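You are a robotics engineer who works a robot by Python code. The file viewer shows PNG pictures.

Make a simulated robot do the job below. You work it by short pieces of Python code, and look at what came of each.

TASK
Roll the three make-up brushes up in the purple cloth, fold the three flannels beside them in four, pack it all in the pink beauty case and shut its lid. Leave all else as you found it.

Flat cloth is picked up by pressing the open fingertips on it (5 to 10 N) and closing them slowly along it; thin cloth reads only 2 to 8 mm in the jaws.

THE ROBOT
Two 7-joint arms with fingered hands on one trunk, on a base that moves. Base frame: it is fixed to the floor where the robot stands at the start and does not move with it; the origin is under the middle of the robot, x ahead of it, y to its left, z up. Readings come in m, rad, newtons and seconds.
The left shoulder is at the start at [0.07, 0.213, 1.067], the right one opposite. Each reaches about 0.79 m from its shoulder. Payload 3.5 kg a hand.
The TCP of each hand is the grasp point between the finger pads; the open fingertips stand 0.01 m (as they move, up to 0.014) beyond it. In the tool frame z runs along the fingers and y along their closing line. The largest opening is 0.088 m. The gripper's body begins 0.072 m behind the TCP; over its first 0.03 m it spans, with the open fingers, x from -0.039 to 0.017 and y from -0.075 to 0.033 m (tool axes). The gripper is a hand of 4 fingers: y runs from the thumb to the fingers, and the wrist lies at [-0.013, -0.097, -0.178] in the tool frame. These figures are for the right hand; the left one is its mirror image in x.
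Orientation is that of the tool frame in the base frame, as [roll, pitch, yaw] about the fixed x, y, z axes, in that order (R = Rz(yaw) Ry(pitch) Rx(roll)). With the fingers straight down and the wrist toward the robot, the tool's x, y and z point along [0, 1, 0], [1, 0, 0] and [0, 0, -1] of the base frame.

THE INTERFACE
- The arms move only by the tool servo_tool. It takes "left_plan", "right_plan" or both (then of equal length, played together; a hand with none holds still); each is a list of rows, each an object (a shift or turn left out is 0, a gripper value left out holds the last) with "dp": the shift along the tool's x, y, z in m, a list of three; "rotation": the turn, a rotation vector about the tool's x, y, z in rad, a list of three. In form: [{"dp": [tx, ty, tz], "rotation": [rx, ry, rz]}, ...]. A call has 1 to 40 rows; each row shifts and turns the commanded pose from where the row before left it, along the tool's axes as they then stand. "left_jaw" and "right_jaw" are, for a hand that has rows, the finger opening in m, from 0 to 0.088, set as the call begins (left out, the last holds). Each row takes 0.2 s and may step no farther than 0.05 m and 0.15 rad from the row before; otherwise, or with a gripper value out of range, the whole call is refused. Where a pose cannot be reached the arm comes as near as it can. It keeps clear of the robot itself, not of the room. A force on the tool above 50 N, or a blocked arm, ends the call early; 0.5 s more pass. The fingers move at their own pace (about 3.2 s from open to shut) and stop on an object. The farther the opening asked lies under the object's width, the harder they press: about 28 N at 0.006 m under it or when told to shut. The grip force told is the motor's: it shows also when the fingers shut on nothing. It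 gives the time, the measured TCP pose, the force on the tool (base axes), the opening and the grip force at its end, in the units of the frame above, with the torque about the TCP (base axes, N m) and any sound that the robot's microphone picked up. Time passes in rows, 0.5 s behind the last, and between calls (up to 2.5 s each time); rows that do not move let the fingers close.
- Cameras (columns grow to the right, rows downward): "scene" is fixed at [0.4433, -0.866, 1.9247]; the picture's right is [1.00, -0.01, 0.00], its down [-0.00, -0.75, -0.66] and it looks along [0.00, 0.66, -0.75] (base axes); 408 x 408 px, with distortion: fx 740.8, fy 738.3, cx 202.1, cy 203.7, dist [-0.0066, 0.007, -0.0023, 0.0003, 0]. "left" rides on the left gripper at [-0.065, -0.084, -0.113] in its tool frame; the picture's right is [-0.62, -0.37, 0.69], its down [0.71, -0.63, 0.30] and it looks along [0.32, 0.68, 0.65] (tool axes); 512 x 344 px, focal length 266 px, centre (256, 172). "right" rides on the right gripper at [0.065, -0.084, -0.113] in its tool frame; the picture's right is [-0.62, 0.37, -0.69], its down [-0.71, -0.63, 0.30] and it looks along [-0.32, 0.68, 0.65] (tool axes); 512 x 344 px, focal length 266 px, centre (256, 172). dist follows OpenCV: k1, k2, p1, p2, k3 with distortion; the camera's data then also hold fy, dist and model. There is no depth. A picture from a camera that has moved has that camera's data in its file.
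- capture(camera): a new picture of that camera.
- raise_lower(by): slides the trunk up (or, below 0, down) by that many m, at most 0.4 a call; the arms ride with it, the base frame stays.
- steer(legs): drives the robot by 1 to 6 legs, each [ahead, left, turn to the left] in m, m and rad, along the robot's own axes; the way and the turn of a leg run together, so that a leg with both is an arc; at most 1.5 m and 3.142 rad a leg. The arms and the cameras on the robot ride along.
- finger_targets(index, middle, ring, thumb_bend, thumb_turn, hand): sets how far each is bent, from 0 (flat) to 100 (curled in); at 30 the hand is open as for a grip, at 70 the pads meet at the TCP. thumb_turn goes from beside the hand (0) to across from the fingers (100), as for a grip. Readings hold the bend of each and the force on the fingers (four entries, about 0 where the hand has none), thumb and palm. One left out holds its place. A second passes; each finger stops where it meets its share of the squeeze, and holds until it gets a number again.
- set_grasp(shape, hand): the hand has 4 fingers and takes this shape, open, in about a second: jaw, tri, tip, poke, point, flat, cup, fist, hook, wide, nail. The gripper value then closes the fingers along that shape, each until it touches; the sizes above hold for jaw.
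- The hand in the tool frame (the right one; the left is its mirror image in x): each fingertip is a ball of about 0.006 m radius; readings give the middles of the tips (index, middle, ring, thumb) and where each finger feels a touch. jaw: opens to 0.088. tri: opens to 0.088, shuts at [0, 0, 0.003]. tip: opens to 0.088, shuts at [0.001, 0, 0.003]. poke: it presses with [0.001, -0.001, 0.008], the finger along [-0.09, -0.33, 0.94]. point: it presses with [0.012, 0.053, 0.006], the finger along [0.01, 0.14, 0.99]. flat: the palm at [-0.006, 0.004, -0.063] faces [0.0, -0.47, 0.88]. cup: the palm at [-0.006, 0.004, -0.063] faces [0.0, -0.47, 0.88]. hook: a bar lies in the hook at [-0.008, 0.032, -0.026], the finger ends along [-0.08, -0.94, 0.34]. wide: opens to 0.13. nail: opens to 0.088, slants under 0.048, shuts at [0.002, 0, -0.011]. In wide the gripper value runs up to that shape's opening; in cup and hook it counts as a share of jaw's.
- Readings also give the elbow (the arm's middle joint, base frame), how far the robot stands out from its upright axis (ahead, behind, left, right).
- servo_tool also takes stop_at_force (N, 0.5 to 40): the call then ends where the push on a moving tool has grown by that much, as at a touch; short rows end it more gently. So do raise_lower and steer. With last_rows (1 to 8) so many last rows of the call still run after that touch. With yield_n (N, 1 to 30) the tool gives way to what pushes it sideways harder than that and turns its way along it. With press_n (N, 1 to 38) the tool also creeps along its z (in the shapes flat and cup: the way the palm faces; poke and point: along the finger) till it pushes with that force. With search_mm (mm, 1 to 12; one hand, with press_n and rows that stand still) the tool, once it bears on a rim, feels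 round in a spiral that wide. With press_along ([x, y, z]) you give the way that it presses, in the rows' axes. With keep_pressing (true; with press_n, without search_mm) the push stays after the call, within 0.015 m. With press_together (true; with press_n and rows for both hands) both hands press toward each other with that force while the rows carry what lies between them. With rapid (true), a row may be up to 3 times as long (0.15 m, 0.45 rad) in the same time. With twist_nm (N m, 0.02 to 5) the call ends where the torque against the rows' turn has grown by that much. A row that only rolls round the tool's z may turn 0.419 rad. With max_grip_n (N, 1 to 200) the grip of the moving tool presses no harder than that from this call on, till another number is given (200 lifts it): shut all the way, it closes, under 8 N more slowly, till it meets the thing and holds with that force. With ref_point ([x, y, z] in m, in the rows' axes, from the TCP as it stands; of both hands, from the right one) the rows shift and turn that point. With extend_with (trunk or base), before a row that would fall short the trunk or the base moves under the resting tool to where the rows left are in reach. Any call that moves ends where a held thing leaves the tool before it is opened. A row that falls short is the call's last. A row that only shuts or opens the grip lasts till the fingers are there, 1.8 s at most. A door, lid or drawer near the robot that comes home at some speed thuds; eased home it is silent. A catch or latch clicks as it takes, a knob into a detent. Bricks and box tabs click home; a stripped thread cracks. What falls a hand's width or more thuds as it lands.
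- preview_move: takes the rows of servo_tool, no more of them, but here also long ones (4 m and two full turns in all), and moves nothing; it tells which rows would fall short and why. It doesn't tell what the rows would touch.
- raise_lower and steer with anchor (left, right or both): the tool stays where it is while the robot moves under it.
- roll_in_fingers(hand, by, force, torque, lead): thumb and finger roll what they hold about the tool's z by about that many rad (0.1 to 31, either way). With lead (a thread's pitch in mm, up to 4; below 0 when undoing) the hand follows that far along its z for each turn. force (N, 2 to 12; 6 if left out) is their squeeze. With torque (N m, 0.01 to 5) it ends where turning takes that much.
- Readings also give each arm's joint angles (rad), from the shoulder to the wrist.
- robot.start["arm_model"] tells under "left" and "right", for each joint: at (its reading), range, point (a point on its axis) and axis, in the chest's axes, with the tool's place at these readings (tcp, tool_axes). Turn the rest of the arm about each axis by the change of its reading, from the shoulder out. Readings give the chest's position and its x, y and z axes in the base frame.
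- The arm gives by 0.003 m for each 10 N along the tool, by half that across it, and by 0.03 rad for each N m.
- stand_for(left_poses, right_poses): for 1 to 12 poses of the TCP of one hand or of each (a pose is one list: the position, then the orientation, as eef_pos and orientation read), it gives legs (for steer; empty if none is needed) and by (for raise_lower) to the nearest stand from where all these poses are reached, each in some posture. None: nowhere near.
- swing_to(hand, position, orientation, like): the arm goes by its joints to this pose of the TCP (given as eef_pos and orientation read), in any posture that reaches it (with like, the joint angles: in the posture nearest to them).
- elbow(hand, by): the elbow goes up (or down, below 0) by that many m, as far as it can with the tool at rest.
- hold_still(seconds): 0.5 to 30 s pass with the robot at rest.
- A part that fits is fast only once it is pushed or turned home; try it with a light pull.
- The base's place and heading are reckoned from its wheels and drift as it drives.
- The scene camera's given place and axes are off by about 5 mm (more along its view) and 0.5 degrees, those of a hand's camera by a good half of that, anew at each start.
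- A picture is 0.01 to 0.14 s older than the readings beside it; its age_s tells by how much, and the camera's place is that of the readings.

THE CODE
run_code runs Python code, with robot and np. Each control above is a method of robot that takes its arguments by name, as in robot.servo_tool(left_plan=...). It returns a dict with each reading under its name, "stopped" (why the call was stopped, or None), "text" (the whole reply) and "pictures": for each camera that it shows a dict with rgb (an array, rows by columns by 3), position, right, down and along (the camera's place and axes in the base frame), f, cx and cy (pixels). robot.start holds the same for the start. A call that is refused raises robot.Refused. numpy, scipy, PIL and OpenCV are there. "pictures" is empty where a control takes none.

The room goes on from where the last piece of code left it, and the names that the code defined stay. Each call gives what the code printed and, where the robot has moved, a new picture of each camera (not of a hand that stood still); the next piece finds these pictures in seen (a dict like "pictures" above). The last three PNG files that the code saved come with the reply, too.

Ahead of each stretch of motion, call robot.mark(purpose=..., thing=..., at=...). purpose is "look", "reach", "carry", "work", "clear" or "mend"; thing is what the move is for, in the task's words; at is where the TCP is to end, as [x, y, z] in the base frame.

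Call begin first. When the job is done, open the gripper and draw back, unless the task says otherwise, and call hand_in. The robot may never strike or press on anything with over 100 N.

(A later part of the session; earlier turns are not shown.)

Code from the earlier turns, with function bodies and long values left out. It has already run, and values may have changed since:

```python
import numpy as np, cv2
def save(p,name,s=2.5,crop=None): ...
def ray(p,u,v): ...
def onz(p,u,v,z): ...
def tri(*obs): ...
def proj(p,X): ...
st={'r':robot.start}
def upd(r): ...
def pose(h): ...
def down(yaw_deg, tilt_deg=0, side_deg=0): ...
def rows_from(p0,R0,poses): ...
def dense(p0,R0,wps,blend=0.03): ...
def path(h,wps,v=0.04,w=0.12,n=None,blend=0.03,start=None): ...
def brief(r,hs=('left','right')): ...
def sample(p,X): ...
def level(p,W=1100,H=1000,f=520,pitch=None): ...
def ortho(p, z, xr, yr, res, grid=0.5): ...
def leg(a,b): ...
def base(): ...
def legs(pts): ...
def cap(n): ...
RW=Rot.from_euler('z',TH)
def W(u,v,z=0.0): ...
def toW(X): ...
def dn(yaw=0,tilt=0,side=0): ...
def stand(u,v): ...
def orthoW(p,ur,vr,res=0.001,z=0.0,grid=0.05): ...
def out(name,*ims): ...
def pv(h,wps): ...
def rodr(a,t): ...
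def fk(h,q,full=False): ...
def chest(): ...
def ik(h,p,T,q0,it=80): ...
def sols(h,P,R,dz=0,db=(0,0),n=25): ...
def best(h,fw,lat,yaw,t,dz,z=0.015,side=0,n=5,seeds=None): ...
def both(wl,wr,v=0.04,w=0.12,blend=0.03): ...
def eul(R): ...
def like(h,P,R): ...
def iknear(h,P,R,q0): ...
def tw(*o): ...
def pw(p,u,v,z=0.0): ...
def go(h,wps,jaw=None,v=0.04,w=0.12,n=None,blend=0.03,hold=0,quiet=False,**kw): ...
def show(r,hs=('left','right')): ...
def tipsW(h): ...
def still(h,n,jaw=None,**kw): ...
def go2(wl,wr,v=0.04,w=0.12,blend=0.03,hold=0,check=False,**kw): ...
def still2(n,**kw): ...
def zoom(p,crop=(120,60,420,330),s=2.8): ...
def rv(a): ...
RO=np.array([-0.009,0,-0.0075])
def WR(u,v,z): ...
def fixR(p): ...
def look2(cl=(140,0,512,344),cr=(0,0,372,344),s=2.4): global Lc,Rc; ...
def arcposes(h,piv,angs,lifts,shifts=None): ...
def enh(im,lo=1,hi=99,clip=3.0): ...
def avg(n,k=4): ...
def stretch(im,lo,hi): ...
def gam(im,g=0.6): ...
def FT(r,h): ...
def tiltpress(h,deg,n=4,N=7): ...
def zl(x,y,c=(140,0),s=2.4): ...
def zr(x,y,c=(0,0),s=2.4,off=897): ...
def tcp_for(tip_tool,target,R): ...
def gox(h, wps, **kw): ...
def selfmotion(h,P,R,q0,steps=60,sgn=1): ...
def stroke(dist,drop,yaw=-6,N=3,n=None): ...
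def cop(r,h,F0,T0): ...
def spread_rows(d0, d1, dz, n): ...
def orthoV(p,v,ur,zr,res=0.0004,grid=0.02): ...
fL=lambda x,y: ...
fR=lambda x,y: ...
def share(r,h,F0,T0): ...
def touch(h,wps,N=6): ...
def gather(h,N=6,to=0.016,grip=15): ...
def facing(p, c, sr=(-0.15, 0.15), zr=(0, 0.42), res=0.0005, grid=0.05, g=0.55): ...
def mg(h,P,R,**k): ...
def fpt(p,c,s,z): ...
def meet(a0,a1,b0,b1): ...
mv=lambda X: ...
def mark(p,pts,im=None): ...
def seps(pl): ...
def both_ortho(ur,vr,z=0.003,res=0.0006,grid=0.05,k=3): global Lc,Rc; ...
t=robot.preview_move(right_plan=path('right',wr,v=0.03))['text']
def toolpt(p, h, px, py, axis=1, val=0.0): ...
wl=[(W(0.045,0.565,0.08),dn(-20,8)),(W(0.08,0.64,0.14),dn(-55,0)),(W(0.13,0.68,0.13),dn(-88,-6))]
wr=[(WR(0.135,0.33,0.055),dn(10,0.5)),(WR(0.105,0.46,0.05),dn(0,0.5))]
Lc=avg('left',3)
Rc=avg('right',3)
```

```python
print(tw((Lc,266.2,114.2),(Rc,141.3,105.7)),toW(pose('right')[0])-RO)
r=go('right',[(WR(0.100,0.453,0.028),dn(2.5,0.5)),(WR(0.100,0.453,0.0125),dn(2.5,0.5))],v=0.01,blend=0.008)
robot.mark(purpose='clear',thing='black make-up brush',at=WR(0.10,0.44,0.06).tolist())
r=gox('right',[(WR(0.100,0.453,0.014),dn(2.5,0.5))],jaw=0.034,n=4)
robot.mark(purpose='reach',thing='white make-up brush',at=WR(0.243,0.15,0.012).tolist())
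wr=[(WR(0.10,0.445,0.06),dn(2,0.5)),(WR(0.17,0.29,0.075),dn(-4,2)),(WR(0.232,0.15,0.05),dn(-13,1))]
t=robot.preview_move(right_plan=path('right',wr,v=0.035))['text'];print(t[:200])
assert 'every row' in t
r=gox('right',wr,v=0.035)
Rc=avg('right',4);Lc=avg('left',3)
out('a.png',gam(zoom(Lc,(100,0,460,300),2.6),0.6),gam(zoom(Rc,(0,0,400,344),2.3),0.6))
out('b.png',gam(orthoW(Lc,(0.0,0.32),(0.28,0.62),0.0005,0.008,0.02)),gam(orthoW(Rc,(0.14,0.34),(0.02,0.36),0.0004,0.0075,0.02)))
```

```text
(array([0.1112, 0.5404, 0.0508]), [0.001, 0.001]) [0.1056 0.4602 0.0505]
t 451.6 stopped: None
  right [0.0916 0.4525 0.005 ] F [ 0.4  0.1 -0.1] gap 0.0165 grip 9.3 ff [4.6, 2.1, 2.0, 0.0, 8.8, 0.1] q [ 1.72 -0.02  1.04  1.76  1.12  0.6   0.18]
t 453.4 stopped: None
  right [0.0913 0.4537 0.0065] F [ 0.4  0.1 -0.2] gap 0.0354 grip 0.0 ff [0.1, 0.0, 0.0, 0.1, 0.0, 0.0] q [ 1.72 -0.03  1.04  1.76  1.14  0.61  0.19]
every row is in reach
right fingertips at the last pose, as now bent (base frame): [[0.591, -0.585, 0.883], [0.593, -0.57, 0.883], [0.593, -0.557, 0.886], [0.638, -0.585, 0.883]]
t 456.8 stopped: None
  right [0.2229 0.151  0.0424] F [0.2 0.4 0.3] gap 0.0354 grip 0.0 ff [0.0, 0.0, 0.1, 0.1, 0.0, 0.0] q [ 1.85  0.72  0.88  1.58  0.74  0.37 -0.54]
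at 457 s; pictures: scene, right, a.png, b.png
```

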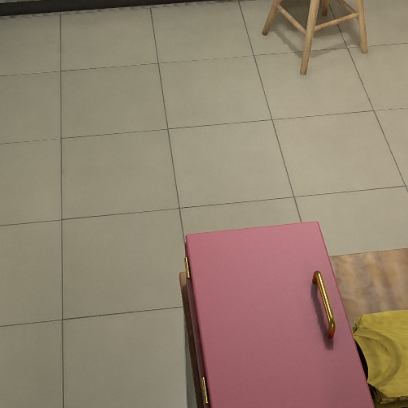

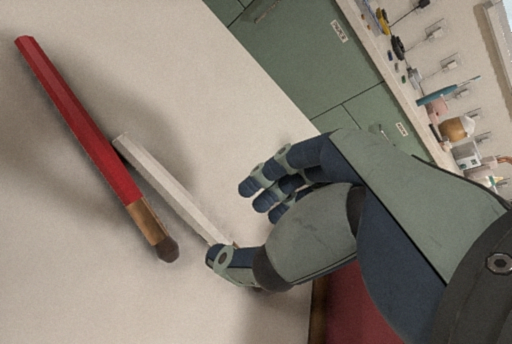

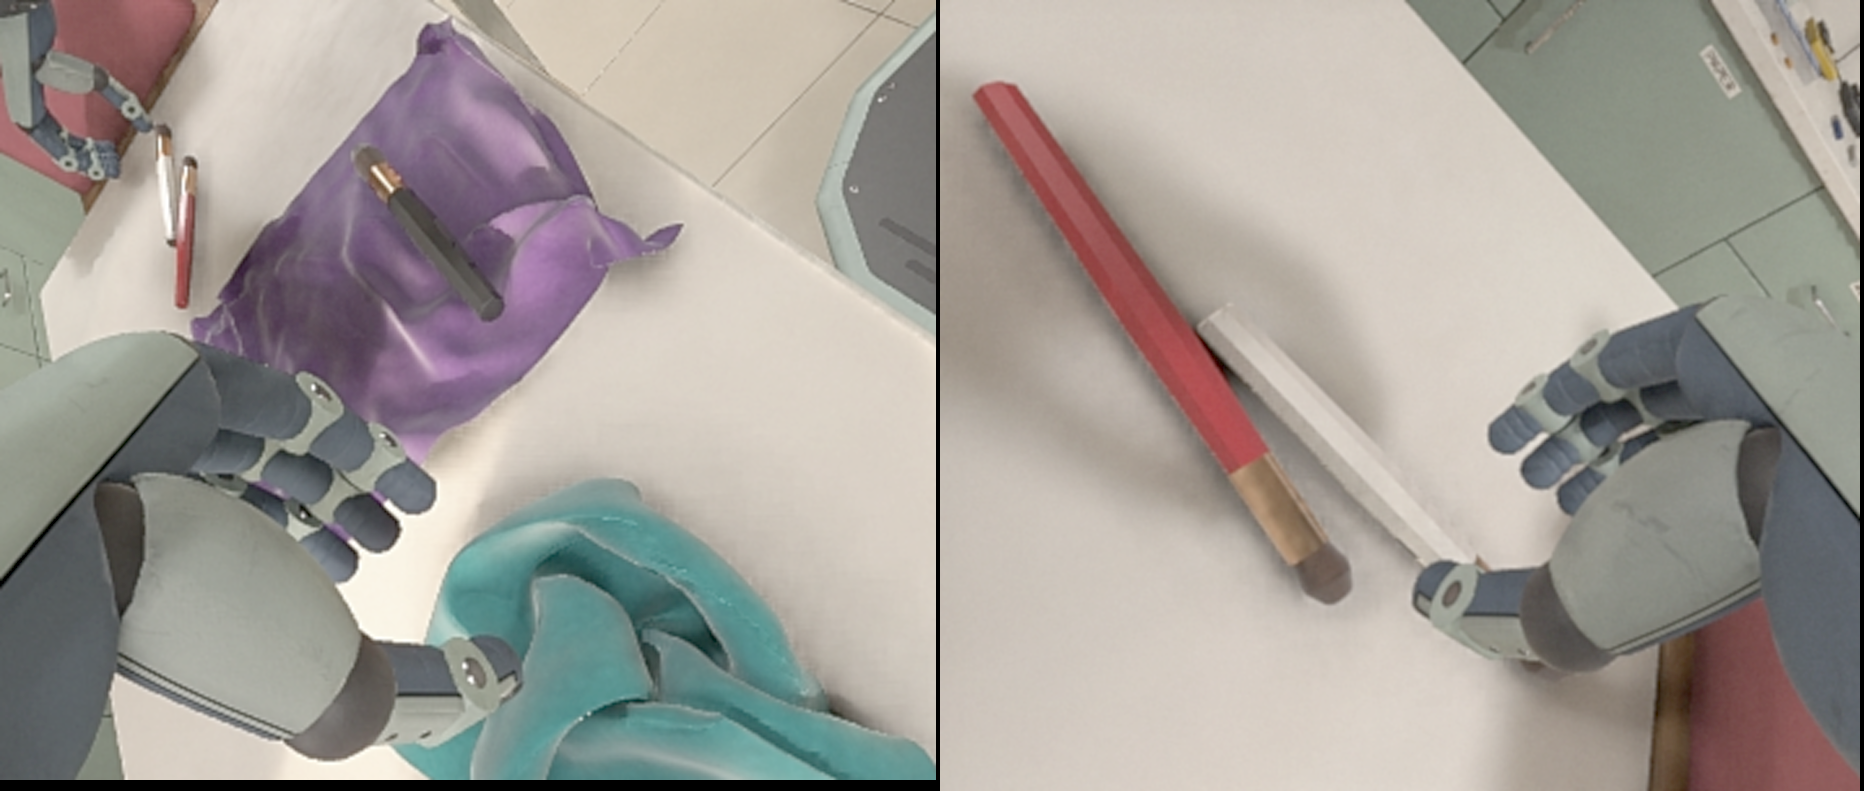

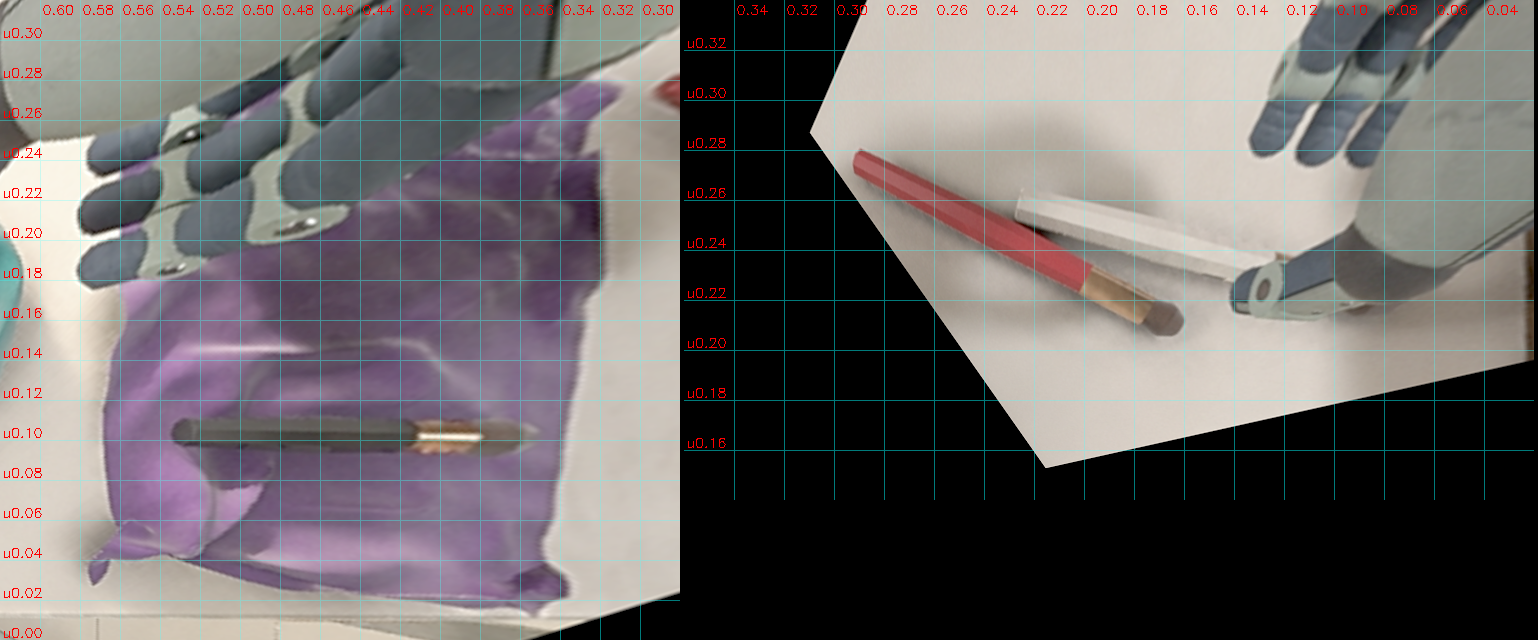

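```python
r=go('right',[(WR(0.2375,0.142,0.03),dn(-13.7,0.8)),(WR(0.2375,0.142,0.012),dn(-13.7,0.8))],v=0.012,blend=0.008,jaw=0.028)
print(tipsW('right')-RO)
r=still('right',3,jaw=0.002,max_grip_n=9)
robot.mark(purpose='carry',thing='white make-up brush',at=WR(0.119,0.44,0.025).tolist())
r=go('right',[(WR(0.2375,0.142,0.03),dn(-13.7,0.8)),(WR(0.232,0.15,0.052),dn(-12,0.8))],v=0.012)
assert r['right_finger_gap']>0.008
wr=[(WR(0.18,0.30,0.065),dn(-5,0.8)),(WR(0.122,0.438,0.045),dn(2,0.8))]
r=go('right',wr,v=0.03)
Rc=avg('right',3);Lc=avg('left',3)
out('a.png',gam(zoom(Lc,(150,0,400,170),3.6),0.6),gam(zoom(Rc,(50,40,400,344),2.6),0.6))
```

```text
t 458.2 stopped: None
  right [0.229  0.1415 0.0046] F [0.2 0.3 0.2] gap 0.0292 grip 0.0 ff [0.0, 0.0, 0.0, 0.0, 0.0, 0.0] q [ 1.76  0.69  0.84  1.49  0.63  0.38 -0.56]
[[0.2586 0.1421 0.0097]
 [0.2551 0.1282 0.0095]
 [0.2529 0.1143 0.0122]
 [0.2186 0.1463 0.0108]]
t 460.0 stopped: None
  right [0.2288 0.1416 0.005 ] F [0.3 0.1 1.3] gap 0.0127 grip 8.9 ff [4.0, 2.6, 0.9, 0.0, 7.6, 0.0] q [ 1.76  0.69  0.84  1.49  0.63  0.38 -0.56]
t 461.3 stopped: None
  right [0.2227 0.1498 0.0442] F [ 0.1  0.3 -0.2] gap 0.0122 grip 8.6 ff [4.1, 2.9, 0.3, 0.0, 6.9, 0.0] q [ 1.86  0.71  0.86  1.58  0.72  0.36 -0.54]
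t 464.8 stopped: None
  right [0.1133 0.4385 0.0369] F [ 0.1  0.3 -0.1] gap 0.0119 grip 8.5 ff [3.7, 3.2, 0.5, 0.0, 7.0, 0.1] q [1.78 0.06 1.09 1.78 1.14 0.55 0.11]
at 465 s; pictures: scene, right, a.png
```

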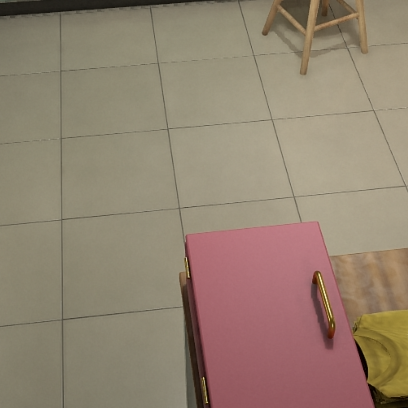

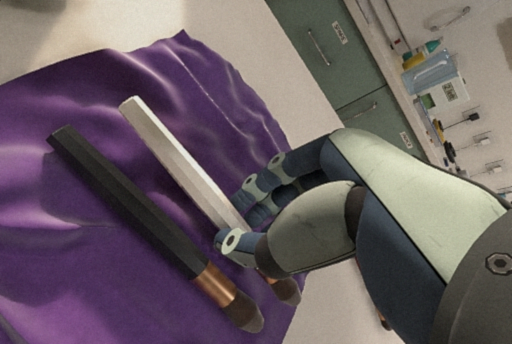

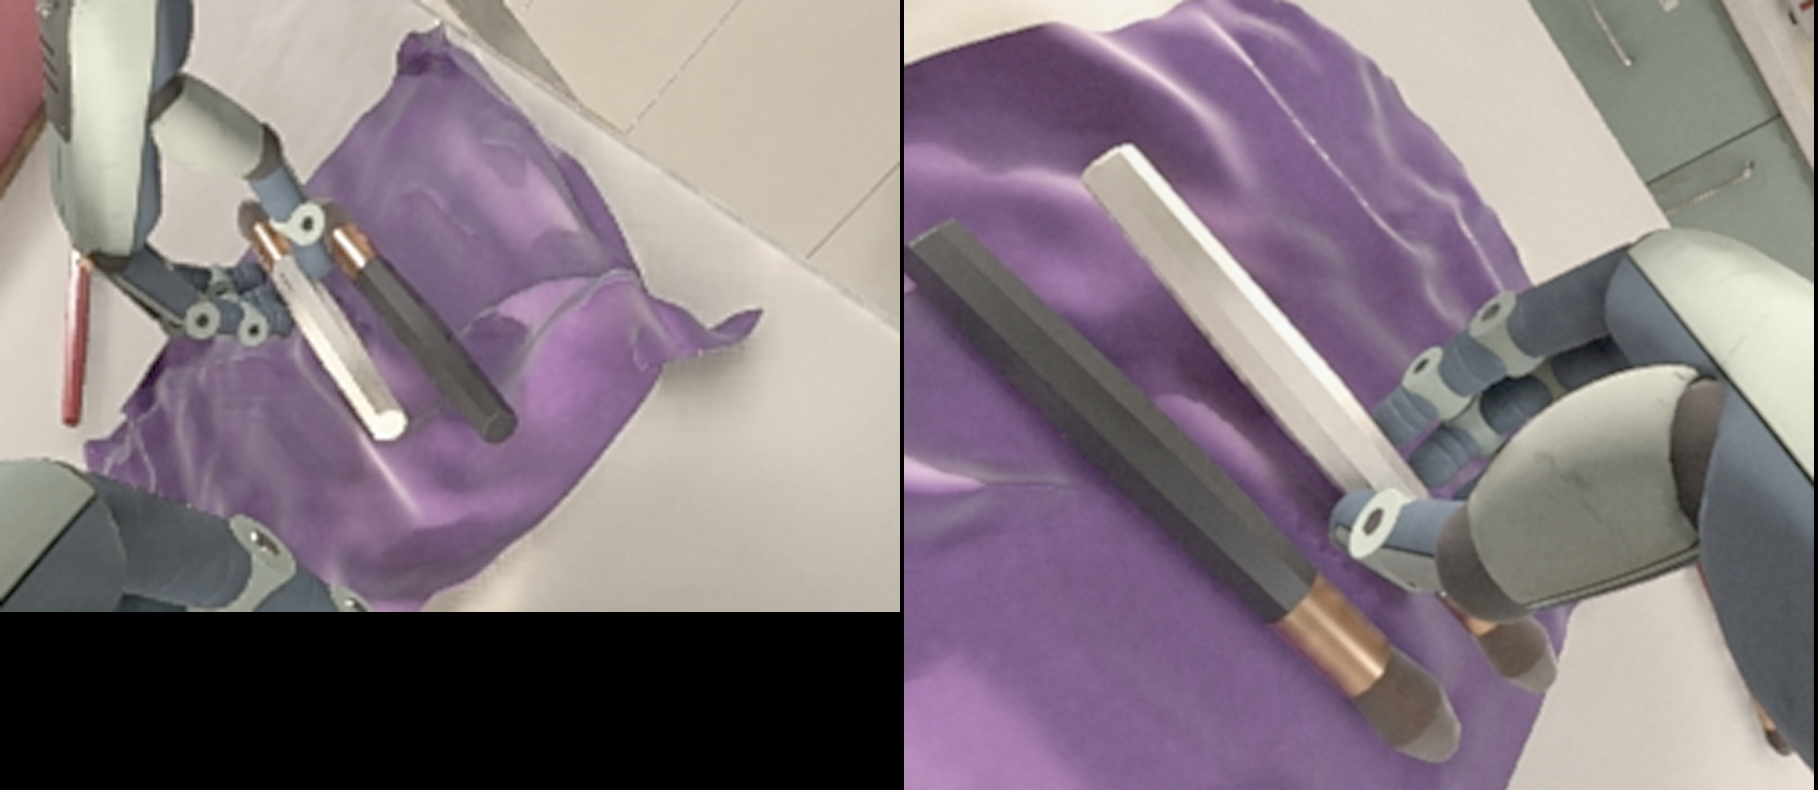

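```python
fL=lambda x,y:(Lc,150+x/3.6,y/3.6);fR=lambda x,y:(Rc,50+(x-904)/2.6,40+y/2.6)
we,wh=tw(fL(390,424),fR(1105,162))[0],tw(fL(247,203),fR(1550,685))[0]
be,bh=tw(fL(500,427),fR(930,240))[0],tw(fL(322,202),fR(1450,752))[0]
tc=toW(pose('right')[0])-RO
print(we,wh,be,bh,tc)
ang=lambda a,b:np.degrees(np.arctan2(a[0]-b[0],a[1]-b[1]))
dy=ang(we,wh)-ang(be,bh);ub=np.interp(0.445,[bh[1],be[1]],[bh[0],be[0]]);uw=np.interp(0.445,[wh[1],we[1]],[wh[0],we[0]])
print(dy,ub,uw)
```

```text
[0.1232 0.524  0.0413] [0.1151 0.3693 0.0403] [0.1025 0.5336 0.0122] [0.0966 0.3695 0.0135] [0.1223 0.4385 0.0444]
0.9180312704992599 0.09928676099149393 0.1190313821909664
at 465 s; pictures: none, as the robot has not moved
```

```python
r=go('right',[(WR(0.119,0.441,0.028),dn(2.9,-3))],v=0.006,stop_at_force=2)
robot.mark(purpose='clear',thing='white make-up brush',at=WR(0.12,0.44,0.06).tolist())
r=gox('right',[(pose('right')[0]+[0,0,0.001],pose('right')[1])],jaw=0.032,n=4)
robot.mark(purpose='reach',thing='red make-up brush',at=WR(0.25,0.235,0.012).tolist())
wr=[(WR(0.125,0.43,0.06),dn(2,0.5)),(WR(0.2,0.31,0.065),dn(-14,2)),(WR(0.243,0.235,0.045),dn(-26,1))]
t=robot.preview_move(right_plan=path('right',wr,v=0.035))['text'];print(t[:200])
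assert 'every row' in t
r=gox('right',wr,v=0.035)
Rc=avg('right',4);Lc=avg('left',3)
out('b.png',gam(orthoW(Lc,(0.0,0.32),(0.28,0.62),0.0005,0.009,0.02)),gam(orthoW(Rc,(0.14,0.34),(0.08,0.38),0.0004,0.0065,0.02)))
```

```text
t 466.2 stopped: None
  right [0.1091 0.44   0.0203] F [0.1 0.3 0.1] gap 0.013 grip 9.8 ff [4.4, 2.5, 0.9, 0.1, 7.2, 0.1] q [1.75 0.06 1.08 1.73 1.08 0.49 0.03]
t 468.3 stopped: None
  right [0.1089 0.4405 0.0217] F [ 0.4 -0.1  0.1] gap 0.0329 grip 0.0 ff [0.0, 0.0, 0.0, 0.0, 0.1, 0.0] q [1.76 0.06 1.08 1.73 1.08 0.48 0.03]
every row is in reach
right fingertips at the last pose, as now bent (base frame): [[0.592, -0.665, 0.877], [0.596, -0.651, 0.877], [0.601, -0.638, 0.88], [0.636, -0.675, 0.877]]
t 470.7 stopped: None
  right [0.2338 0.234  0.0366] F [0.1 0.3 0.2] gap 0.0329 grip 0.0 ff [0.0, 0.0, 0.0, 0.0, 0.0, 0.1] q [ 1.77  0.39  0.97  1.43  1.03  0.42 -0.06]
at 471 s; pictures: scene, right, b.png
```

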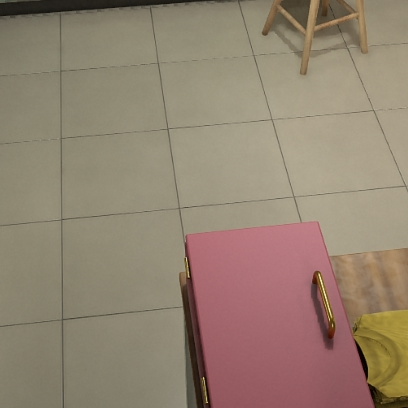

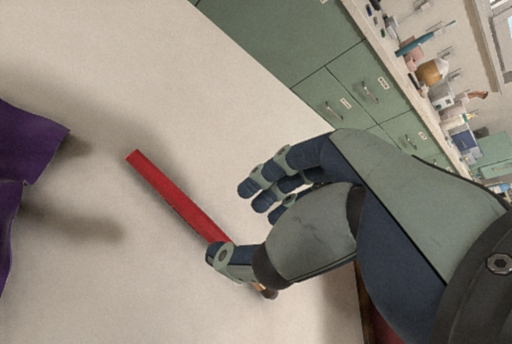

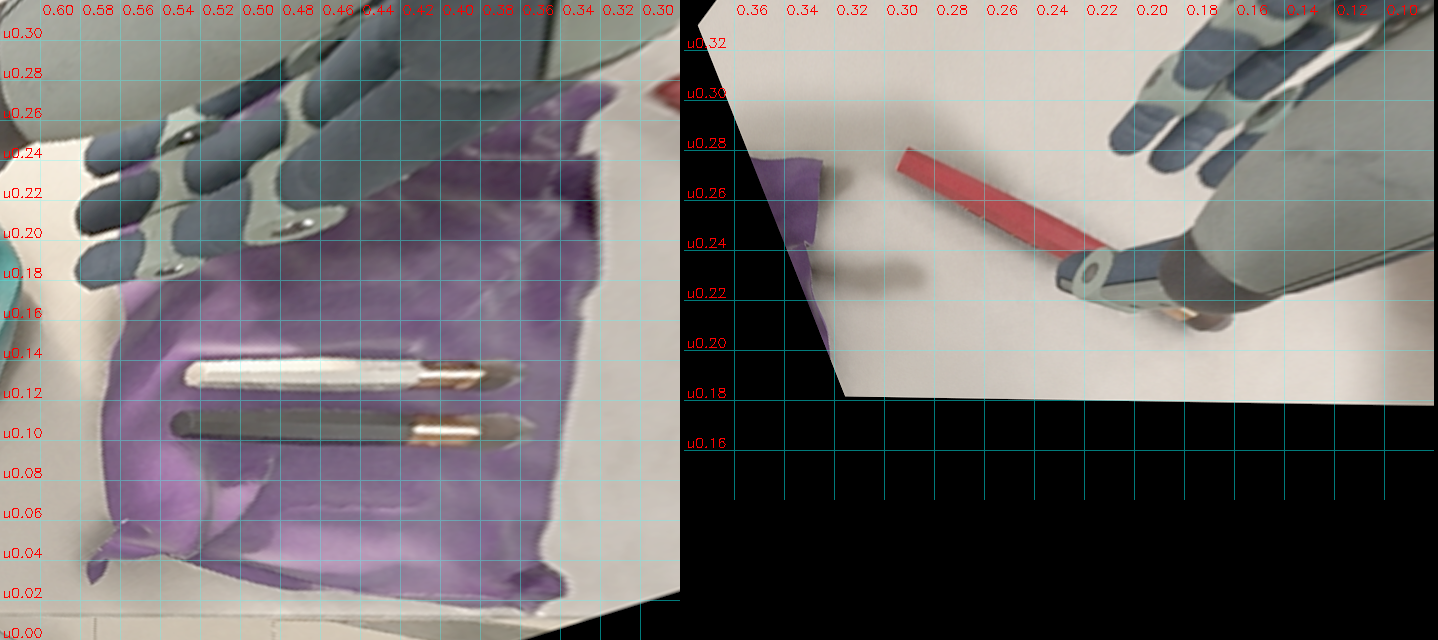

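```python
r=go('right',[(WR(0.2485,0.237,0.028),dn(-25.9,1)),(WR(0.2485,0.237,0.011),dn(-25.9,1))],v=0.012,blend=0.008,jaw=0.028)
r=still('right',3,jaw=0.002,max_grip_n=9)
robot.mark(purpose='carry',thing='red make-up brush',at=WR(0.12,0.452,0.026).tolist())
r=go('right',[(WR(0.2485,0.237,0.03),dn(-25.9,1)),(WR(0.243,0.245,0.052),dn(-23,0.8))],v=0.012)
assert r['right_finger_gap']>0.007
wr=[(WR(0.19,0.35,0.062),dn(-10,0.8)),(WR(0.12,0.452,0.042),dn(2.5,0.8))]
r=go('right',wr,v=0.03)
Rc=avg('right',3);Lc=avg('left',3)
out('a.png',gam(zoom(Lc,(150,0,400,170),3.6),0.6),gam(zoom(Rc,(50,40,400,344),2.6),0.6))
```

```text
t 472.1 stopped: None
  right [0.2402 0.2368 0.0036] F [0.5 0.  0.2] gap 0.0273 grip 0.0 ff [0.0, 0.0, 0.0, 0.0, 0.0, 0.0] q [ 1.7   0.35  0.94  1.35  0.96  0.43 -0.09]
t 473.8 stopped: None
  right [0.2405 0.2369 0.0046] F [0.5 0.  2.2] gap 0.0097 grip 4.6 ff [2.8, 0.8, 1.5, 0.0, 5.3, 0.1] q [ 1.7   0.35  0.94  1.35  0.96  0.43 -0.09]
t 474.8 stopped: stopped in row 4 (right hand): the held thing left the tool; the commanded pose is now the measured one
  right [0.2358 0.2423 0.0349] F [ 0.5  0.  -0.1] gap 0.0046 grip 1.9 ff [0.1, 0.1, 0.0, 0.1, 0.1, 0.0] q [ 1.77  0.37  0.96  1.42  1.    0.4  -0.09]
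Traceback (most recent call last):
  File "code159", line 5, in <module>
    assert r['right_finger_gap']>0.007
           ^^^^^^^^^^^^^^^^^^^^^^^^^^^
AssertionError
at 475 s; pictures: scene, right
```

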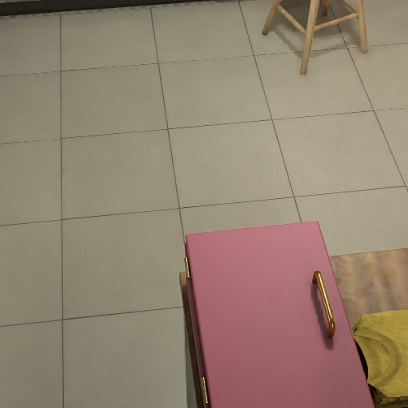

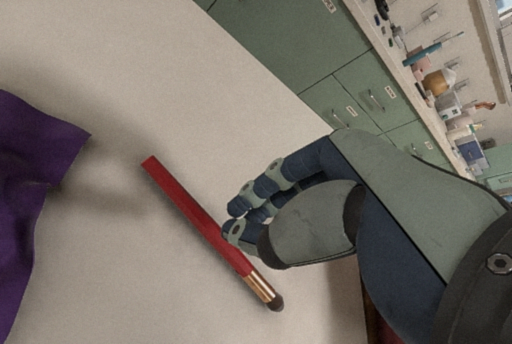

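```python
Rc=avg('right',3)
a,b=pw(Rc,147,160,0.006),pw(Rc,280,308,0.006);print(a,b,ang(a,b))
c=a+(b-a)*0.40;y=-ang(a,b)
robot.mark(purpose='mend',thing='red make-up brush',at=WR(c[0],c[1],0.009).tolist())
r=gox('right',[(WR(c[0],c[1],0.03),dn(y,1))],n=5,jaw=0.028)
F0,T0=FT(r,'right')
r=go('right',[(WR(c[0],c[1],0.004),dn(y,1))],v=0.005,stop_at_force=2)
print(tipsW('right')-RO)
p0,R0=pose('right')
r=go('right',[(p0+[0,0,0.0008],R0)],n=3,jaw=0.0,max_grip_n=9)
print(st['r']['right_touch'])
robot.mark(purpose='carry',thing='red make-up brush',at=WR(0.12,0.452,0.026).tolist())
r=go('right',[(p0+[0,0,0.02],R0),(WR(c[0]-0.005,c[1]+0.008,0.052),dn(y+3,0.8))],v=0.01)
assert r['right_finger_gap']>0.007
wr=[(WR(0.19,0.35,0.062),dn(-10,0.8)),(WR(0.12,0.452,0.042),dn(2.5,0.8))]
r=go('right',wr,v=0.03)
Rc=avg('right',3);Lc=avg('left',3)
out('a.png',gam(zoom(Lc,(150,0,400,170),3.6),0.6),gam(zoom(Rc,(50,40,400,344),2.6),0.6))
```

```text
[0.2758 0.2927 0.006 ] [0.2062 0.1663 0.006 ] 28.829627688291136
t 476.1 stopped: None
  right [0.2386 0.2424 0.0222] F [0.4 0.1 0.3] gap 0.0275 grip 0.1 ff [0.0, 0.0, 0.0, 0.0, 0.0, 0.1] q [ 1.73  0.32  0.96  1.35  1.04  0.4  -0.02]
t 478.1 stopped: stopped in row 7 (right hand): the force on the tool changed by as much as was asked; the commanded pose now lies on the row's line, as far along as the tool got
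  right [0.2395 0.2419 0.0001] F [0.4 0.  0.2] gap 0.0278 grip 0.0 ff [0.0, 0.0, 0.0, 0.0, 0.0, 0.0] q [ 1.68  0.31  0.94  1.32  0.99  0.42 -0.02]
[[0.2686 0.2365 0.0049]
 [0.2616 0.2232 0.0049]
 [0.2539 0.2119 0.0079]
 [0.2305 0.2521 0.0045]]
t 479.9 stopped: None
  right [0.2394 0.2418 0.0002] F [0.7 0.  0.6] gap 0.0095 grip 8.6 ff [5.9, 1.8, 1.0, 0.0, 8.8, 0.0] q [ 1.68  0.31  0.94  1.32  0.99  0.42 -0.01]
[[0.0043, 0.0061, 0.0036], [-0.0089, 0.0064, 0.0027], [-0.0236, 0.0053, 0.0007], [-0.0003, -0.0082, 0.0029]]
t 481.6 stopped: None
  right [0.2343 0.2506 0.0453] F [0.7 0.1 0. ] gap 0.0092 grip 8.5 ff [5.8, 1.7, 1.1, 0.1, 8.7, 0.0] q [ 1.79  0.34  0.96  1.42  1.05  0.38 -0.02]
t 484.1 stopped: None
  right [0.1107 0.4522 0.0341] F [ 0.3  0.3 -0.1] gap 0.01 grip 9.4 ff [6.3, 1.9, 1.3, 0.0, 9.4, 0.1] q [1.78 0.01 1.08 1.75 1.13 0.53 0.12]
at 484 s; pictures: scene, right, a.png
```

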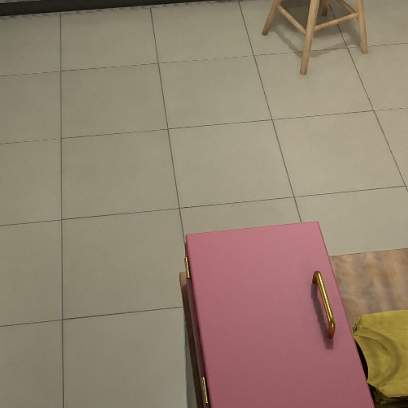

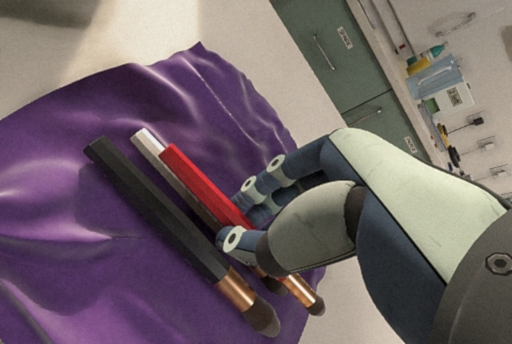

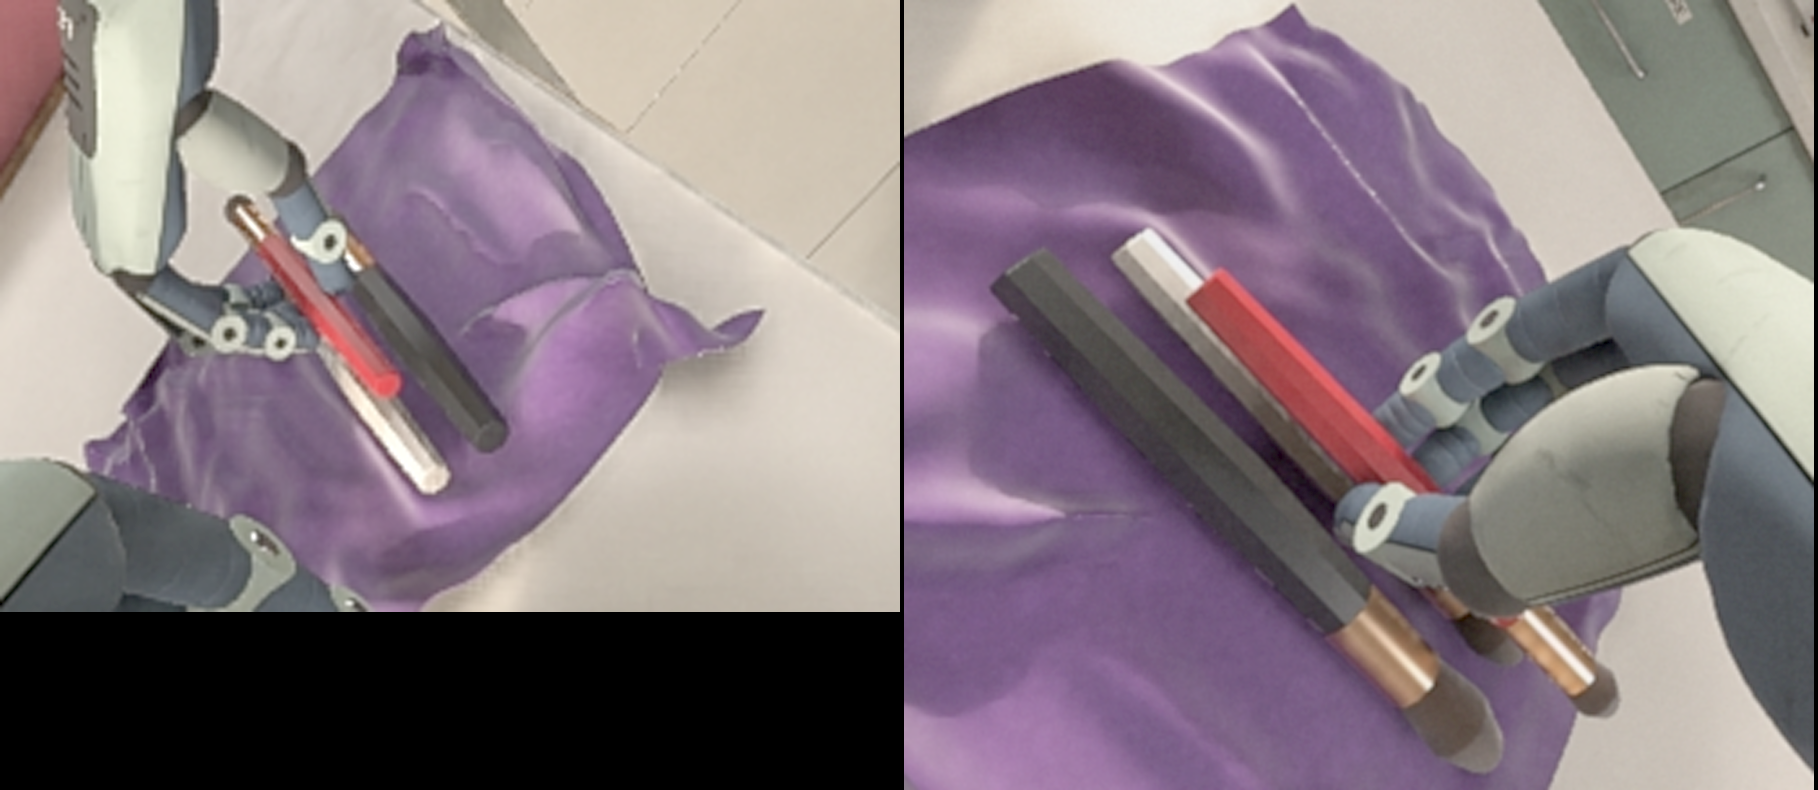

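```python
fL=lambda x,y:(Lc,150+x/3.6,y/3.6);fR=lambda x,y:(Rc,50+(x-904)/2.6,40+y/2.6)
re_,rh=tw(fL(388,383),fR(1204,283))[0],tw(fL(234,200),fR(1610,710))[0]
we,be=tw(fL(432,477),fR(1133,243))[0],tw(fL(490,436),fR(1018,268))[0]
bh=pw(Rc,*fR(1492,762)[1:],0.011);wh=pw(Rc,*fR(1515,658)[1:],0.009)
tc=toW(pose('right')[0])-RO
print(re_,rh,we,wh,be,bh,tc)
ug=(np.interp(0.445,[bh[1],be[1]],[bh[0],be[0]])+np.interp(0.445,[wh[1],we[1]],[wh[0],we[0]]))/2+0.0005
ur=np.interp(0.445,[rh[1],re_[1]],[rh[0],re_[0]]);dy=ang(re_,rh)-(ang(we,wh)+ang(be,bh))/2
print(ug,ur,dy)
P=WR(tc[0]+ug-ur,tc[1]+0.448-(re_[1]+rh[1])/2,0.026)
r=go('right',[(P+[0,0,0.008],dn(2.5+dy,0.5)),(P,dn(2.5+dy,0.5))],v=0.006,stop_at_force=2,blend=0.004)
robot.mark(purpose='clear',thing='red make-up brush',at=WR(0.1,0.42,0.06).tolist())
r=gox('right',[(pose('right')[0]+[0,0,0.002],pose('right')[1])],jaw=0.03,n=4)
Rc=avg('right',1);Rc=avg('right',3);Lc=avg('left',3)
out('a.png',gam(zoom(Lc,(150,0,400,170),3.6),0.6),gam(zoom(Rc,(50,40,400,344),2.6),0.6))
out('b.png',gam(orthoW(Lc,(0.0,0.20),(0.30,0.62),0.0004,0.006,0.02)),gam(orthoW(Rc,(0.0,0.20),(0.30,0.62),0.0004,0.006,0.02)))
```

```text
[0.1157 0.5096 0.0406] [0.1179 0.3647 0.0429] [0.1308 0.5255 0.0116] [0.1286 0.371  0.009 ] [0.1062 0.534  0.0129] [0.0999 0.3688 0.011 ] [0.1197 0.4522 0.0416]
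0.11669662839084012 0.1167040582571675 -2.35037275368199
t 485.8 stopped: stopped in row 5 (right hand): the force on the tool changed by as much as was asked; the commanded pose now lies on the row's line, as far along as the tool got
  right [0.111  0.4634 0.021 ] F [0.1 0.1 0.2] gap 0.01 grip 9.2 ff [6.3, 1.7, 1.0, 0.0, 8.8, 0.0] q [ 1.75 -0.05  1.07  1.68  1.15  0.52  0.16]
t 488.1 stopped: None
  right [0.1107 0.4626 0.0224] F [ 0.8 -0.   0. ] gap 0.0308 grip 0.1 ff [0.0, 0.1, 0.0, 0.0, 0.0, 0.0] q [ 1.75 -0.05  1.07  1.68  1.15  0.52  0.17]
at 488 s; pictures: scene, right, a.png, b.png
```

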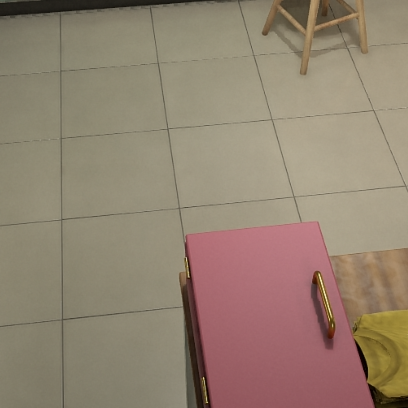

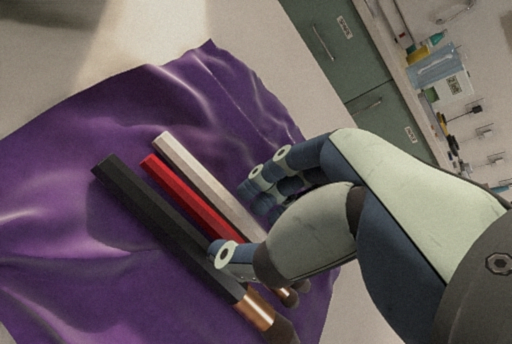

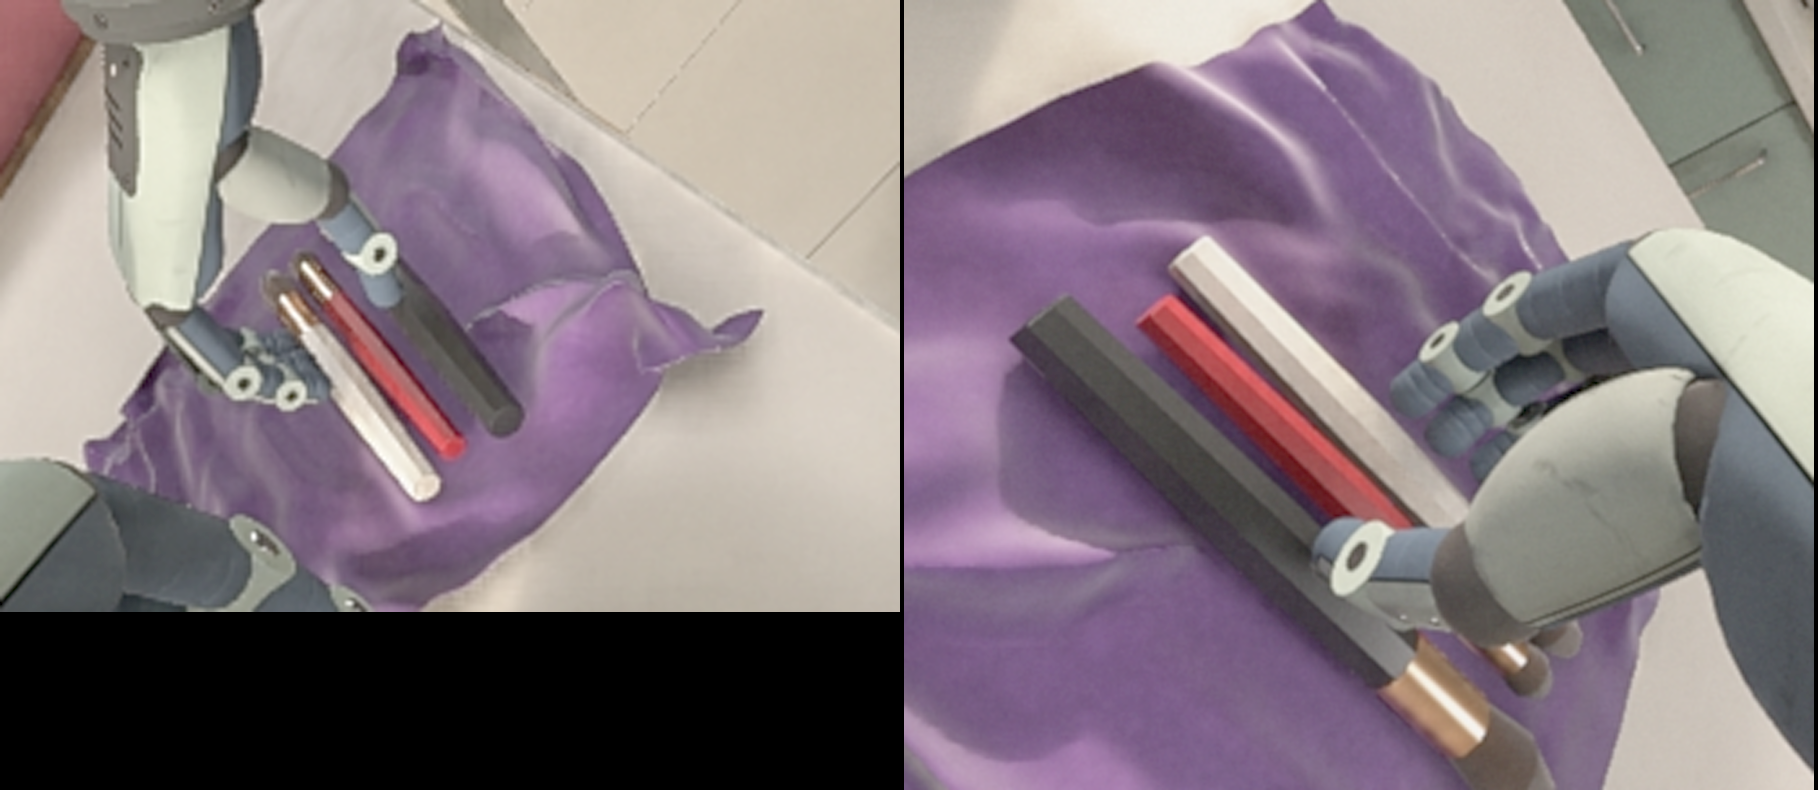

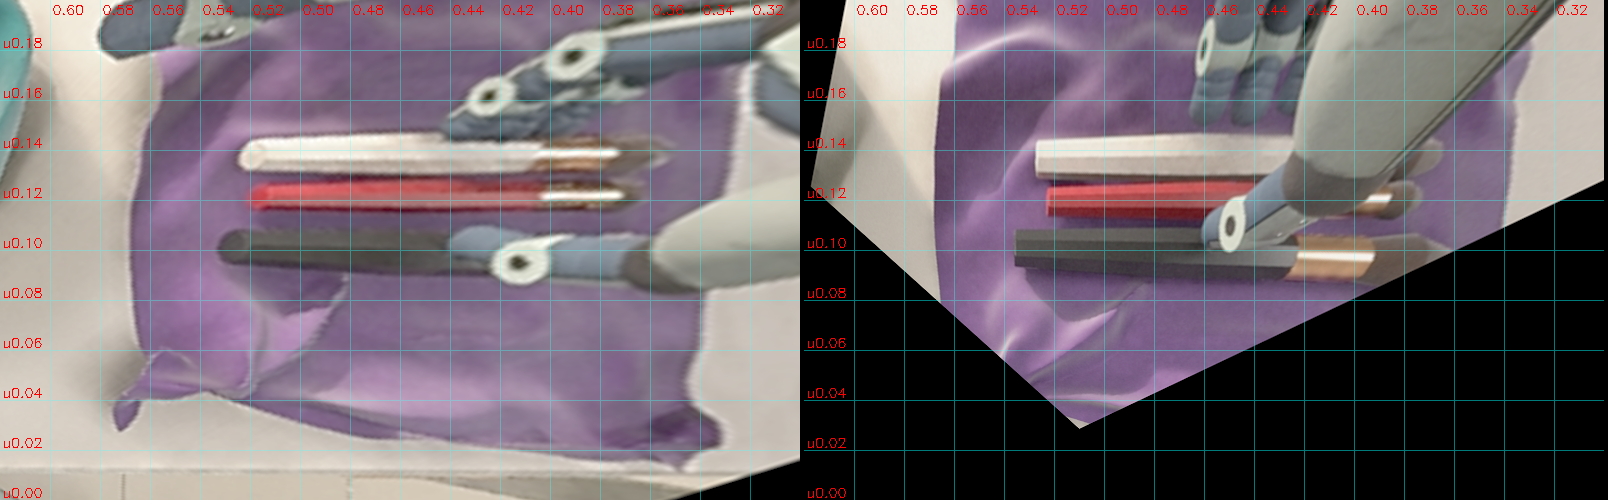

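```python
both_ortho((-0.02,0.32),(0.28,0.62))
look2((0,0,512,344),(0,0,512,344),1.9)
```

```text
at 488 s; pictures: b.png, a.png
```

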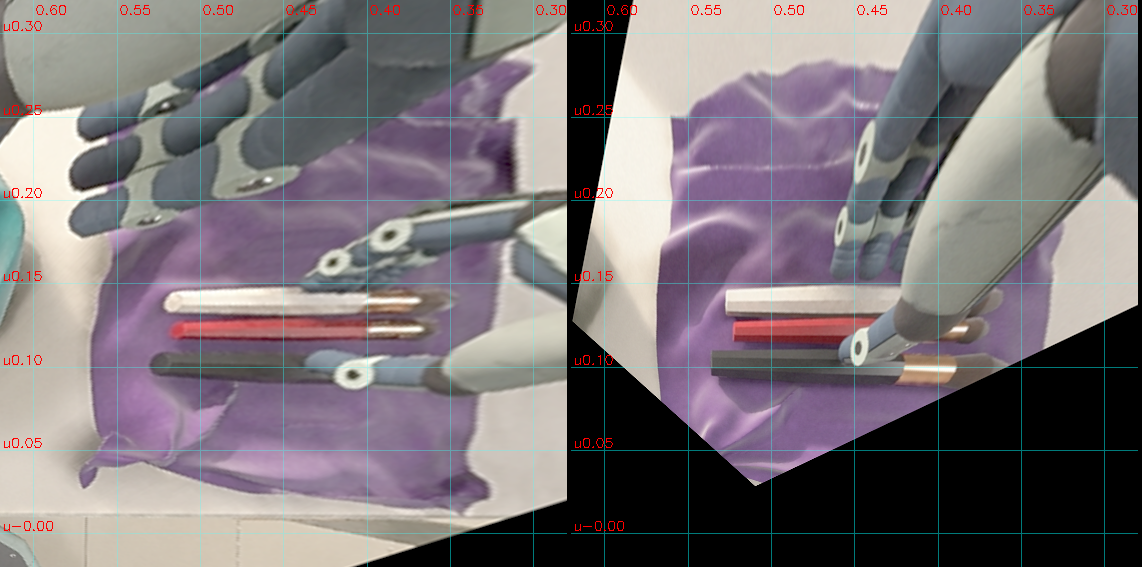

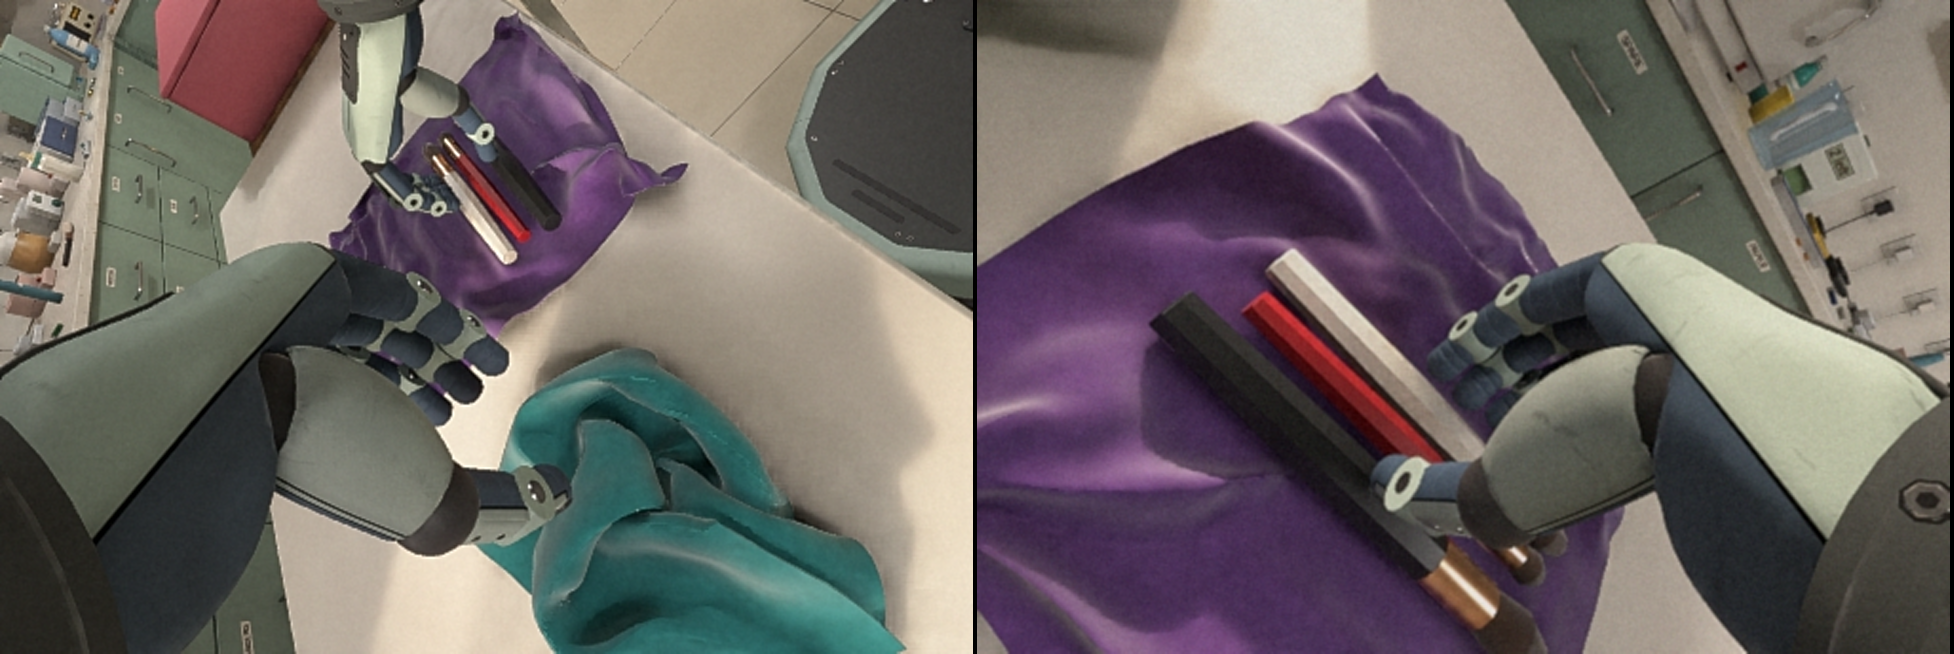

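```python
robot.mark(purpose='work',thing='three make-up brushes',at=list(WR(0.125,0.463,0.0135)))
R0=pose('right')[1]
print(tipsW('right').round(4))
r=still('right',5,jaw=0.068,max_grip_n=3)
r=go('right',[(WR(0.119,0.463,0.0140),R0)],v=0.006,stop_at_force=2.5)
print(tipsW('right').round(4))
both_ortho((-0.02,0.22),(0.30,0.60),res=0.0005)
```

```text
[[0.1317 0.4679 0.0199]
 [0.1316 0.4529 0.0195]
 [0.1316 0.4399 0.0227]
 [0.0894 0.4627 0.0199]]
t 490.1 stopped: None
  right [0.1109 0.4629 0.0228] F [ 0.7  0.1 -0.4] gap 0.0678 grip 0.1 ff [0.0, 0.0, 0.1, 0.0, 0.0, 0.1] q [ 1.75 -0.05  1.07  1.68  1.15  0.52  0.17]
t 491.5 stopped: None
  right [0.1106 0.463  0.007 ] F [0.4 0.  0.2] gap 0.0678 grip 0.0 ff [0.1, 0.0, 0.0, 0.0, 0.0, 0.0] q [ 1.72 -0.06  1.04  1.66  1.12  0.55  0.16]
[[0.1512 0.4673 0.0042]
 [0.1506 0.453  0.0041]
 [0.1508 0.4395 0.0076]
 [0.0698 0.4632 0.0043]]
at 491 s; pictures: scene, right, b.png
```

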